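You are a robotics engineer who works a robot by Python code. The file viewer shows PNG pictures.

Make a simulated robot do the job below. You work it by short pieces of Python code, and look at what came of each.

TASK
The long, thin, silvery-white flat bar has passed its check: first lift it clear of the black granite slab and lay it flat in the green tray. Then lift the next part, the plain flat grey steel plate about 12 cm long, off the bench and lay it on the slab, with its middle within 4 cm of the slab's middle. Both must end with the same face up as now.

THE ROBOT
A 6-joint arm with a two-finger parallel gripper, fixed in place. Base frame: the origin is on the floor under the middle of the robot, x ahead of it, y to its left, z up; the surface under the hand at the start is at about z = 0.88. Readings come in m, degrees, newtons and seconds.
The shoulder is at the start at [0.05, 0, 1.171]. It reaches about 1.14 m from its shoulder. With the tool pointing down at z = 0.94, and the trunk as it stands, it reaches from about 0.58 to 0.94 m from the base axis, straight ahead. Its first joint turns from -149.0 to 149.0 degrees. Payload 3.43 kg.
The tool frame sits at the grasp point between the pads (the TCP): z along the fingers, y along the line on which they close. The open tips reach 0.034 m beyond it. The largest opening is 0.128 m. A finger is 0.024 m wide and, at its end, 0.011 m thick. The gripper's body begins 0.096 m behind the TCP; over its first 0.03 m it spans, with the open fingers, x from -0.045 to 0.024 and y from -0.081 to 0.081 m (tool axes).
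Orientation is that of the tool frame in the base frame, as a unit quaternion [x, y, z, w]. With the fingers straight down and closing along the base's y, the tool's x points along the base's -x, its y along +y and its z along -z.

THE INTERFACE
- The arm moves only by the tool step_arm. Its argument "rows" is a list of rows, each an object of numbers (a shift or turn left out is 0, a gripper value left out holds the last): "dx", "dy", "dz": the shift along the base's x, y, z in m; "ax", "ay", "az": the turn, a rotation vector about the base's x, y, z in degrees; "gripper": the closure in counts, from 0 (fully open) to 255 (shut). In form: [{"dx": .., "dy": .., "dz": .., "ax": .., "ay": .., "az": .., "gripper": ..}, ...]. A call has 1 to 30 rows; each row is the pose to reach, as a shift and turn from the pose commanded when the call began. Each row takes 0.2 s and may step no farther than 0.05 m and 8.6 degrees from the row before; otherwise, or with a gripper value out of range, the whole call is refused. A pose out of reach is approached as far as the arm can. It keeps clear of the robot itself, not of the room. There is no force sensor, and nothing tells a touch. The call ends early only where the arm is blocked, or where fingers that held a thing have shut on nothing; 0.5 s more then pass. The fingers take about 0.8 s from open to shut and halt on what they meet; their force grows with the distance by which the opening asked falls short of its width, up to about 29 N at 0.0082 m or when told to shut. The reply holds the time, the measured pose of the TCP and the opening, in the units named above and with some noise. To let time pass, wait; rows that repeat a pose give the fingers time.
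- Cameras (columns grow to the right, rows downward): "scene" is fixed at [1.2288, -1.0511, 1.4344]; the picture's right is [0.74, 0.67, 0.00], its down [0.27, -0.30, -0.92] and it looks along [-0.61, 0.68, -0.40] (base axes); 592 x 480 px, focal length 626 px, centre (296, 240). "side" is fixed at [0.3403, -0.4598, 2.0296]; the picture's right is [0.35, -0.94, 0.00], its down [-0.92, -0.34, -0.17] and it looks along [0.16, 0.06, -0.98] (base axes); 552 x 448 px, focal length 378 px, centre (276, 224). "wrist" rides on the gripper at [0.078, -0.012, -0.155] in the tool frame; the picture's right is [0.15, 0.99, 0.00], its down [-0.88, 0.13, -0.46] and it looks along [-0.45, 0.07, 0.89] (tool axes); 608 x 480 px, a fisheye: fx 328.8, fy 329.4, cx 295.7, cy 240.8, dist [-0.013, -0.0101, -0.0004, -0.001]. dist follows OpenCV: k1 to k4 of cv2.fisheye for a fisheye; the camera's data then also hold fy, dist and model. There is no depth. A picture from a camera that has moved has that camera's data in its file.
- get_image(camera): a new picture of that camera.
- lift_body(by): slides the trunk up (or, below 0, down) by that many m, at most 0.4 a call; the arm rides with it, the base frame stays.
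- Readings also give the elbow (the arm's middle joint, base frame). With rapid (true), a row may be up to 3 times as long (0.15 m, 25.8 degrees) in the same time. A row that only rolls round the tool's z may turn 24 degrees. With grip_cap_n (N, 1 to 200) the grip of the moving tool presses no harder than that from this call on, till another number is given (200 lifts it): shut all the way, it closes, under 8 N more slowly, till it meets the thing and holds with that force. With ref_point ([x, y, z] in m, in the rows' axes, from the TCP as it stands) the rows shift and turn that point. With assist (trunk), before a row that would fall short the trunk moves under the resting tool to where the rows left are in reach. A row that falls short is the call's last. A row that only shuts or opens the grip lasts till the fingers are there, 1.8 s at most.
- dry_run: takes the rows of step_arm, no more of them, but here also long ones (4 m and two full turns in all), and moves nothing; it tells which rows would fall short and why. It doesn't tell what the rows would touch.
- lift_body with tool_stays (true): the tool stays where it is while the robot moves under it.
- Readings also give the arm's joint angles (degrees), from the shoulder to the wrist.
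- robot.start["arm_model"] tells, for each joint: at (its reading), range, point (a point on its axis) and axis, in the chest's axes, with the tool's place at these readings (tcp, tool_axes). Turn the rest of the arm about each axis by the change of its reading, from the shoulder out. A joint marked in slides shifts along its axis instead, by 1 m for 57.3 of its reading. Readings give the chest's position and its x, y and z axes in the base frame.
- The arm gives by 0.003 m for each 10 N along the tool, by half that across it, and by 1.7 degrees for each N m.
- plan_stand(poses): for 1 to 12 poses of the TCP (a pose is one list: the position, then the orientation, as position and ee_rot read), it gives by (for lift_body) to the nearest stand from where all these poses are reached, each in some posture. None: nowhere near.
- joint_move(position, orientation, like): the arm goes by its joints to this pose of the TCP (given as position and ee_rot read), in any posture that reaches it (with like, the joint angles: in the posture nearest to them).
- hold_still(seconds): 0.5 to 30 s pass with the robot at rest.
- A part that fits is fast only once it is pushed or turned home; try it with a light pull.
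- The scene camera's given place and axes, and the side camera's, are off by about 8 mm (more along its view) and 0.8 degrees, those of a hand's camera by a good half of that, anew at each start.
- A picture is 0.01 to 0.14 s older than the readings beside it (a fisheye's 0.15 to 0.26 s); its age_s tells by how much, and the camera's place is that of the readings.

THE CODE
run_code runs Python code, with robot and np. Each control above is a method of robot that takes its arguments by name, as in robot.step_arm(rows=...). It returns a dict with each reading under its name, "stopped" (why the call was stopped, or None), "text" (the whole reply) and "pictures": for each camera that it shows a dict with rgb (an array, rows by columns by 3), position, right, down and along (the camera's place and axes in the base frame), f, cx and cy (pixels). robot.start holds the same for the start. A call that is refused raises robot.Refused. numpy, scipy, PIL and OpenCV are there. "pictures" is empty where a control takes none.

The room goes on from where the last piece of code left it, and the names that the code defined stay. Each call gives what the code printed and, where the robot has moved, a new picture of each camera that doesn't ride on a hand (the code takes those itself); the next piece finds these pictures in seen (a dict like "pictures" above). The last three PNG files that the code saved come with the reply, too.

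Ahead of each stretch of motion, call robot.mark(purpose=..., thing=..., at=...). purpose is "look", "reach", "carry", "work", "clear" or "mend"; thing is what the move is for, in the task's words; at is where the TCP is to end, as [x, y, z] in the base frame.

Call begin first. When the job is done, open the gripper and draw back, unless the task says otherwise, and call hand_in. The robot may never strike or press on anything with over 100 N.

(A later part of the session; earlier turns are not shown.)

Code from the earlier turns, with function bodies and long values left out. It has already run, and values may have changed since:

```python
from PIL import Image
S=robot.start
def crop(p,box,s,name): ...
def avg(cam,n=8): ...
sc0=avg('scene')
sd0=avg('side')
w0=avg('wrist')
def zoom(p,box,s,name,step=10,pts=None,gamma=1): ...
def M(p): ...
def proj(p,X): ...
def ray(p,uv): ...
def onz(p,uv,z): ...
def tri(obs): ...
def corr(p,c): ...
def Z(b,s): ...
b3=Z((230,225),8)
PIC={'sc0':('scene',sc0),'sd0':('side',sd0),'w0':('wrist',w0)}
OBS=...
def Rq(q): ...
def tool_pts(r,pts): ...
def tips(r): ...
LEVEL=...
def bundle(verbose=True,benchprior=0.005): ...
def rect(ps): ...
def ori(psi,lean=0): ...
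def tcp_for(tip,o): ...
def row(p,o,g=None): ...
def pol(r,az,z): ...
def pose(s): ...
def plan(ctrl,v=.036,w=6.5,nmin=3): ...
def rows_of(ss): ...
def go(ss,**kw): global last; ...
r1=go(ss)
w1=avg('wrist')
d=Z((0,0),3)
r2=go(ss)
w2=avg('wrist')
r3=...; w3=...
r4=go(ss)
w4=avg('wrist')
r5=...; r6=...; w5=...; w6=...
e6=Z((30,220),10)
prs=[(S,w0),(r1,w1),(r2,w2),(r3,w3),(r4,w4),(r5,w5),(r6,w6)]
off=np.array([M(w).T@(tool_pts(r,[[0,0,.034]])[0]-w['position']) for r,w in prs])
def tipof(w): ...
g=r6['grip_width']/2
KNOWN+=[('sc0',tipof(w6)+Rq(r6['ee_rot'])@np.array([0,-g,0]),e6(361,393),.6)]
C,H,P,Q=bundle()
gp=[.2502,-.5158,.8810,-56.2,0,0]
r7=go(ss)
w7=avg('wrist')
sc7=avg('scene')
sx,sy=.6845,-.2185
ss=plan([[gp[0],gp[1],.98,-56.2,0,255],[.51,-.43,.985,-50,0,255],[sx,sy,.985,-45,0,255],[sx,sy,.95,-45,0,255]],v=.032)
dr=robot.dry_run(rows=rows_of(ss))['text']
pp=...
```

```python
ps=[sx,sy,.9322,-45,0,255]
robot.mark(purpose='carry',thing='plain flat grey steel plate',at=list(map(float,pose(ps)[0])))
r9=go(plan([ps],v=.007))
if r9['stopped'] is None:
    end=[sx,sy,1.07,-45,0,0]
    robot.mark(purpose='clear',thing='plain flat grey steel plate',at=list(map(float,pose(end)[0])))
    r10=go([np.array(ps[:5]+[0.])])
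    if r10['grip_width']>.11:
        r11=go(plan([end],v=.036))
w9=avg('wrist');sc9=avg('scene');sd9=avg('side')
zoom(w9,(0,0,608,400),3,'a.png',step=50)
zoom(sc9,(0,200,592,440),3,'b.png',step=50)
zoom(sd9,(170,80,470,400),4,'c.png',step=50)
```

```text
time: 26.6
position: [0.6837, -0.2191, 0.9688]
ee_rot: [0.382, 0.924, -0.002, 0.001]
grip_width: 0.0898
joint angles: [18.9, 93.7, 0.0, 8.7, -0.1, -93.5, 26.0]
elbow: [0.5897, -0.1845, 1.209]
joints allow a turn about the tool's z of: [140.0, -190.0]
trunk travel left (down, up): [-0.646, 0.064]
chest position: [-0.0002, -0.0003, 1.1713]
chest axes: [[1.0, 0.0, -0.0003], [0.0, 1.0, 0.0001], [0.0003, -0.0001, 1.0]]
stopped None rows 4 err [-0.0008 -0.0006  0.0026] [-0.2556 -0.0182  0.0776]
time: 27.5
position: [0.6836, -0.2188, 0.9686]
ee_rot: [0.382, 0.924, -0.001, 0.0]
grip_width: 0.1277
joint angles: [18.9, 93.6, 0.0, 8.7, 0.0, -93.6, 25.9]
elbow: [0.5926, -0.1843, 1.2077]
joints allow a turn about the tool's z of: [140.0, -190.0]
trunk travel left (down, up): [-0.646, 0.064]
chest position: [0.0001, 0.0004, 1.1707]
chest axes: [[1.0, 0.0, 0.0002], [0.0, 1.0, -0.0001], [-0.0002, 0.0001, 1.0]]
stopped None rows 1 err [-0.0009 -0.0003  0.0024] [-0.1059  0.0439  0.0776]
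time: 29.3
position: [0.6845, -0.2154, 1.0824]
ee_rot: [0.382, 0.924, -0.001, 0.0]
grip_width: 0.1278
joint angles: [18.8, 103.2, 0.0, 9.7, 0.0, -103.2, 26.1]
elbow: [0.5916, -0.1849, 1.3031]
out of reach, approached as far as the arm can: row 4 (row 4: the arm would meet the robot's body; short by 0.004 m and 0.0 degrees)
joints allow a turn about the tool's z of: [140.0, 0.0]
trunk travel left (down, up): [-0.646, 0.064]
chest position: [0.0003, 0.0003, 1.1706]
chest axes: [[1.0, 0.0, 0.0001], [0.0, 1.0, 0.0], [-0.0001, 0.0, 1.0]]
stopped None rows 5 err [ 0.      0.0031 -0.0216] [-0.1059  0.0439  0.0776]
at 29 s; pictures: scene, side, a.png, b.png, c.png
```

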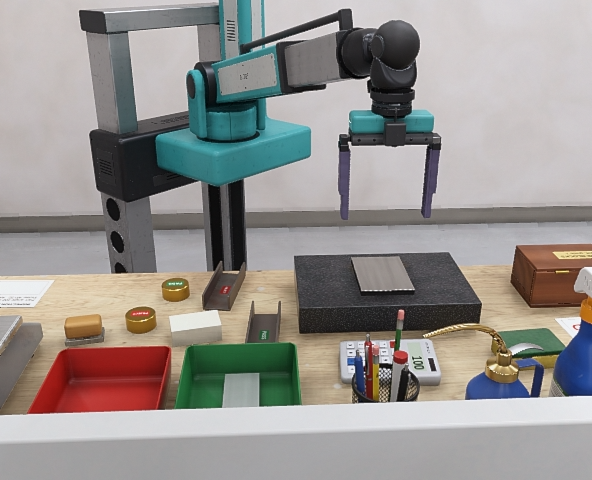

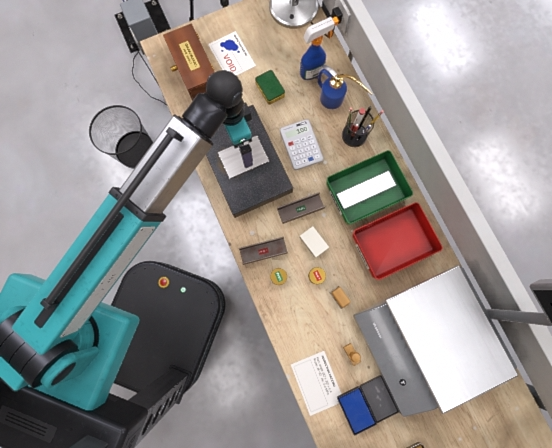

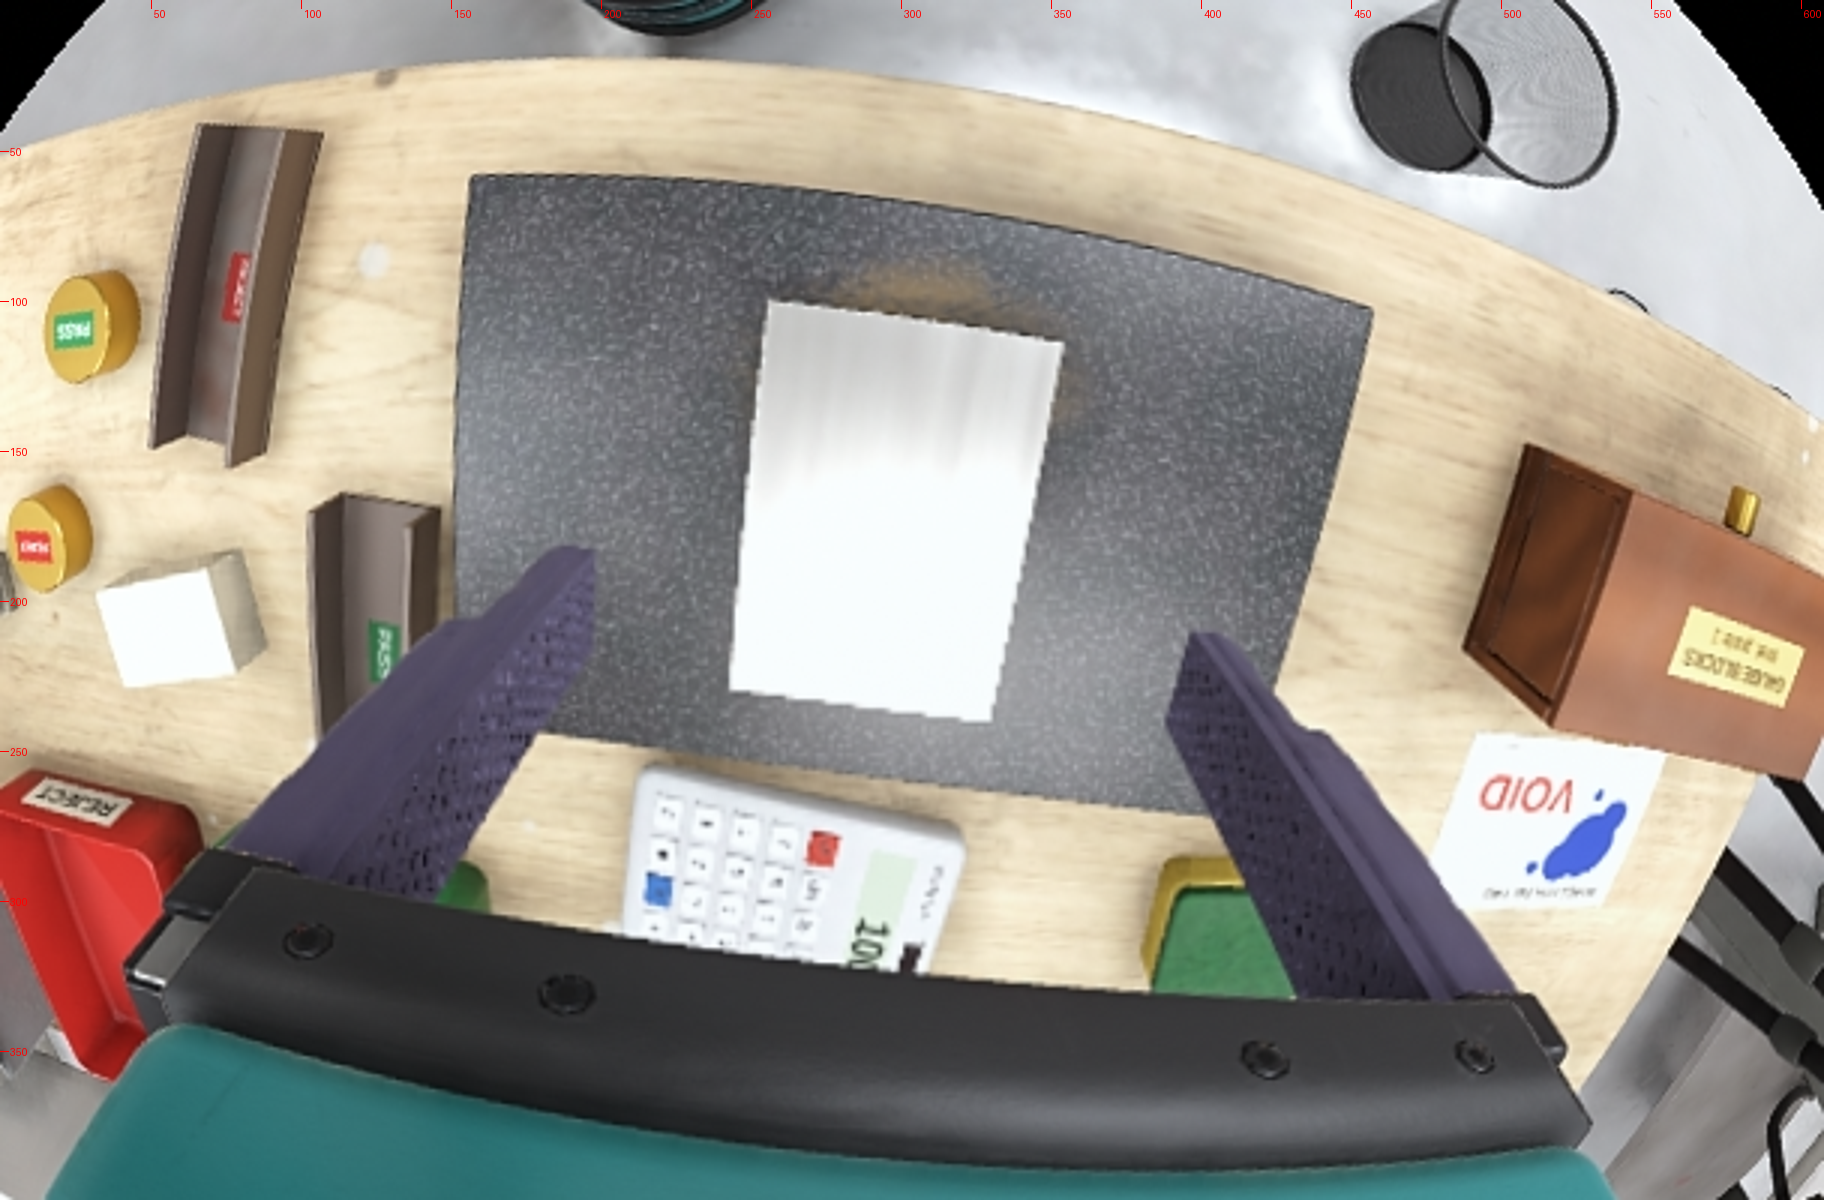

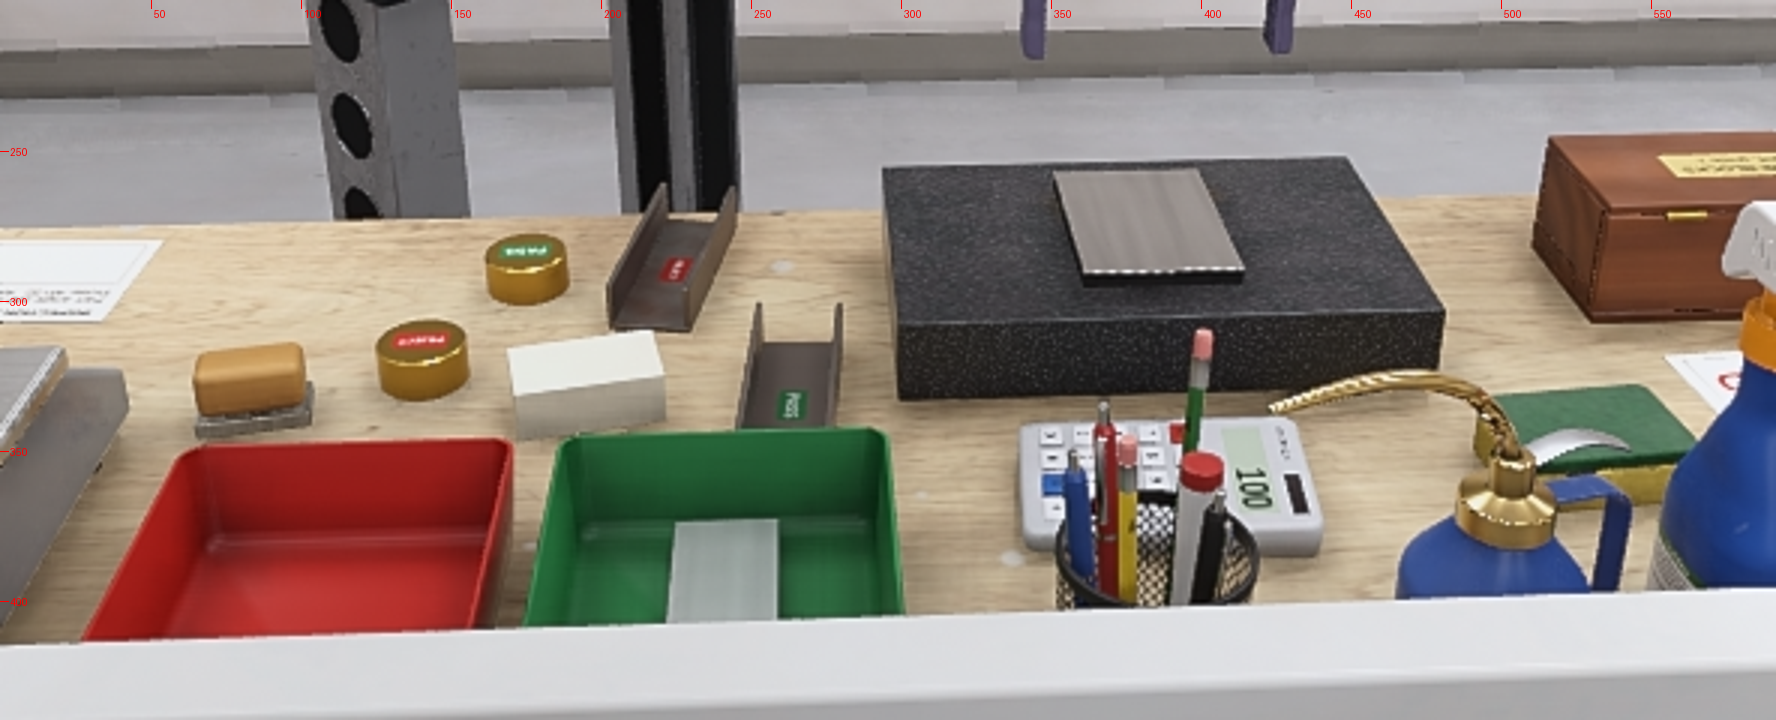

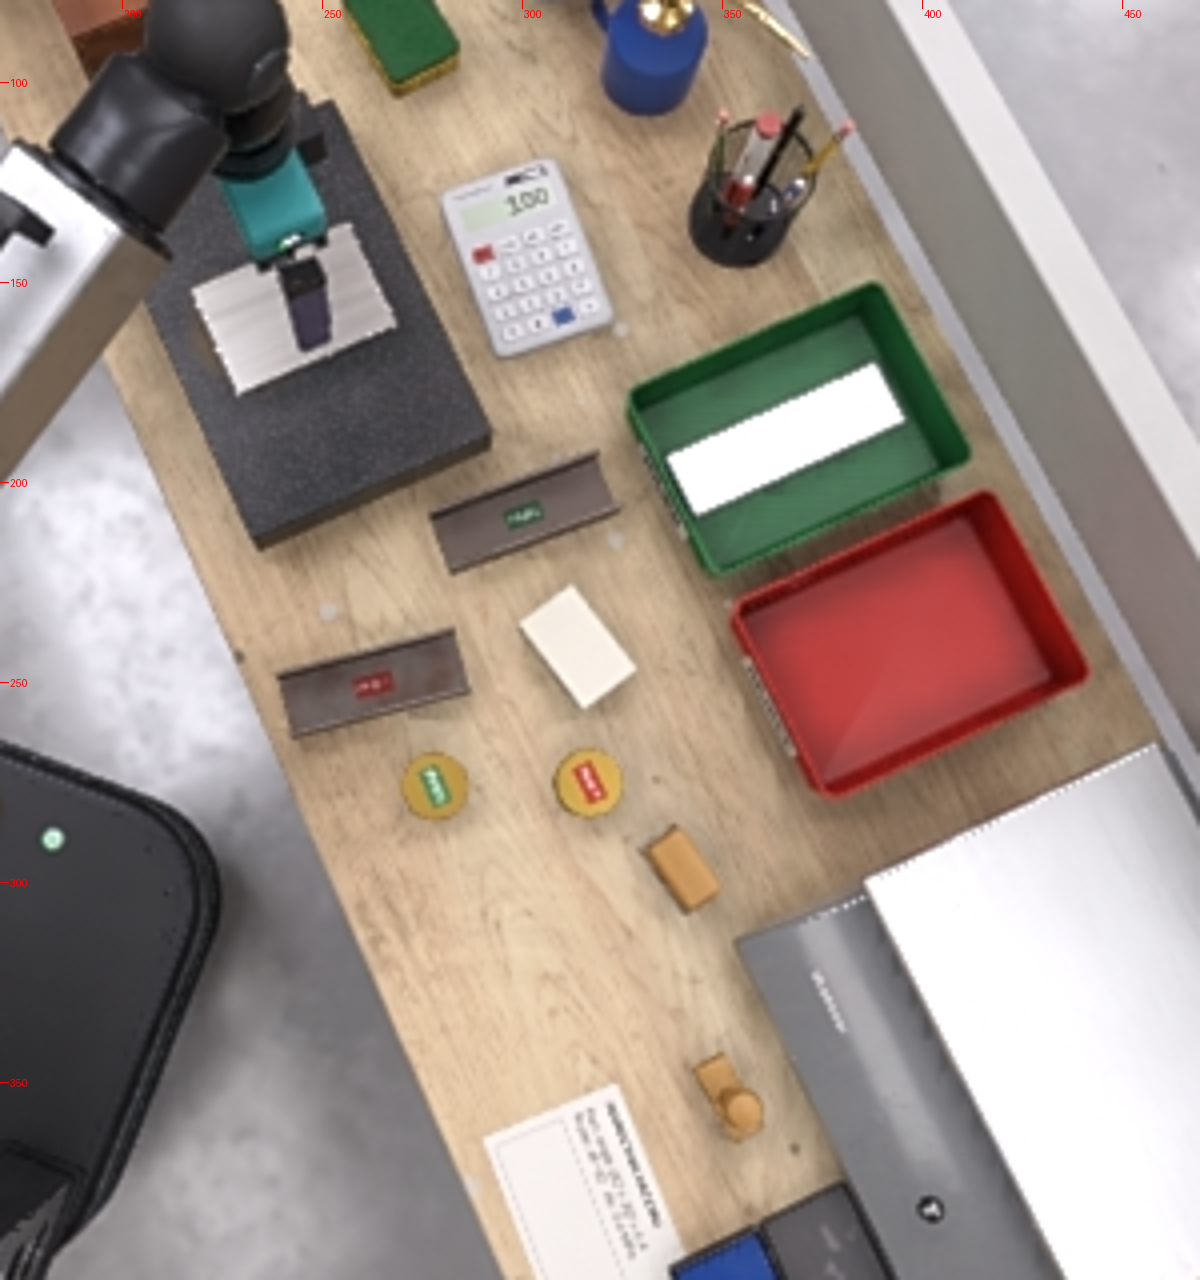

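```python
wq=corr(w9,C['wrist']); s9=Z((0,200),3); t9=Z((170,80),4)
pl=np.array([tri([(wq,d(*u)),(Q['sc0'],s9(*v)),(Q['sd0'],t9(*t))]) for u,v,t in [((768,299),(1052,171),(239,394)),((1064,342),(1197,169),(192,291)),((990,722),(1243,269),(350,224)),((729,689),(1084,272),(397,325))]])
print(pl,rect(pl)); print('offset from slab middle',pl.mean(0)-np.mean([P['slab'+k] for k in 'ABCD'],0))
br=np.array([onz(Q['sd0'],t9(*u),.894) for u in [(667,455),(873,363),(905,419),(697,515)]]); print(rect(br))
df=np.abs(sd9['rgb'].astype(int)-sd0['rgb']).max(2).clip(0,127).astype(np.uint8)*2
df2=np.abs(sc9['rgb'].astype(int)-sc0['rgb']).max(2).clip(0,127).astype(np.uint8)*2
Image.fromarray(np.c_[df,df2[:448]]).save('a.png')
```

```text
[[ 0.6078 -0.2051  0.9426]
 [ 0.6713 -0.1415  0.9421]
 [ 0.7634 -0.234   0.9418]
 [ 0.7    -0.2968  0.9421]] (array([ 0.6856, -0.2194,  0.9422]), np.float64(0.0896), np.float64(0.1302), np.float64(44.9), np.float64(-44.99))
offset from slab middle [ 0.0013 -0.0011  0.01  ]
(array([ 0.7336, -0.6057,  0.894 ]), np.float64(0.1801), np.float64(0.0515), np.float64(-44.99), np.float64(-134.32))
at 29 s; pictures: a.png
```

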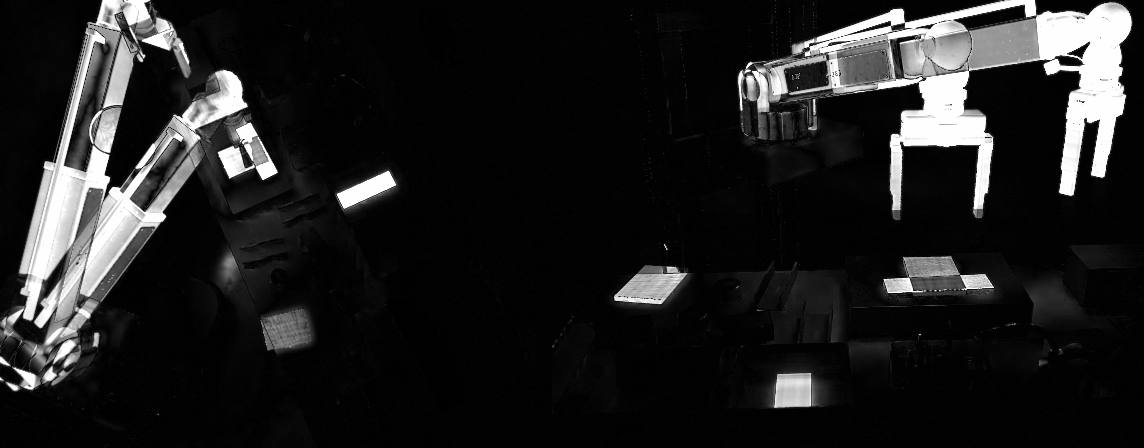

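Request:
hand_in()

```text
Handed in.
```

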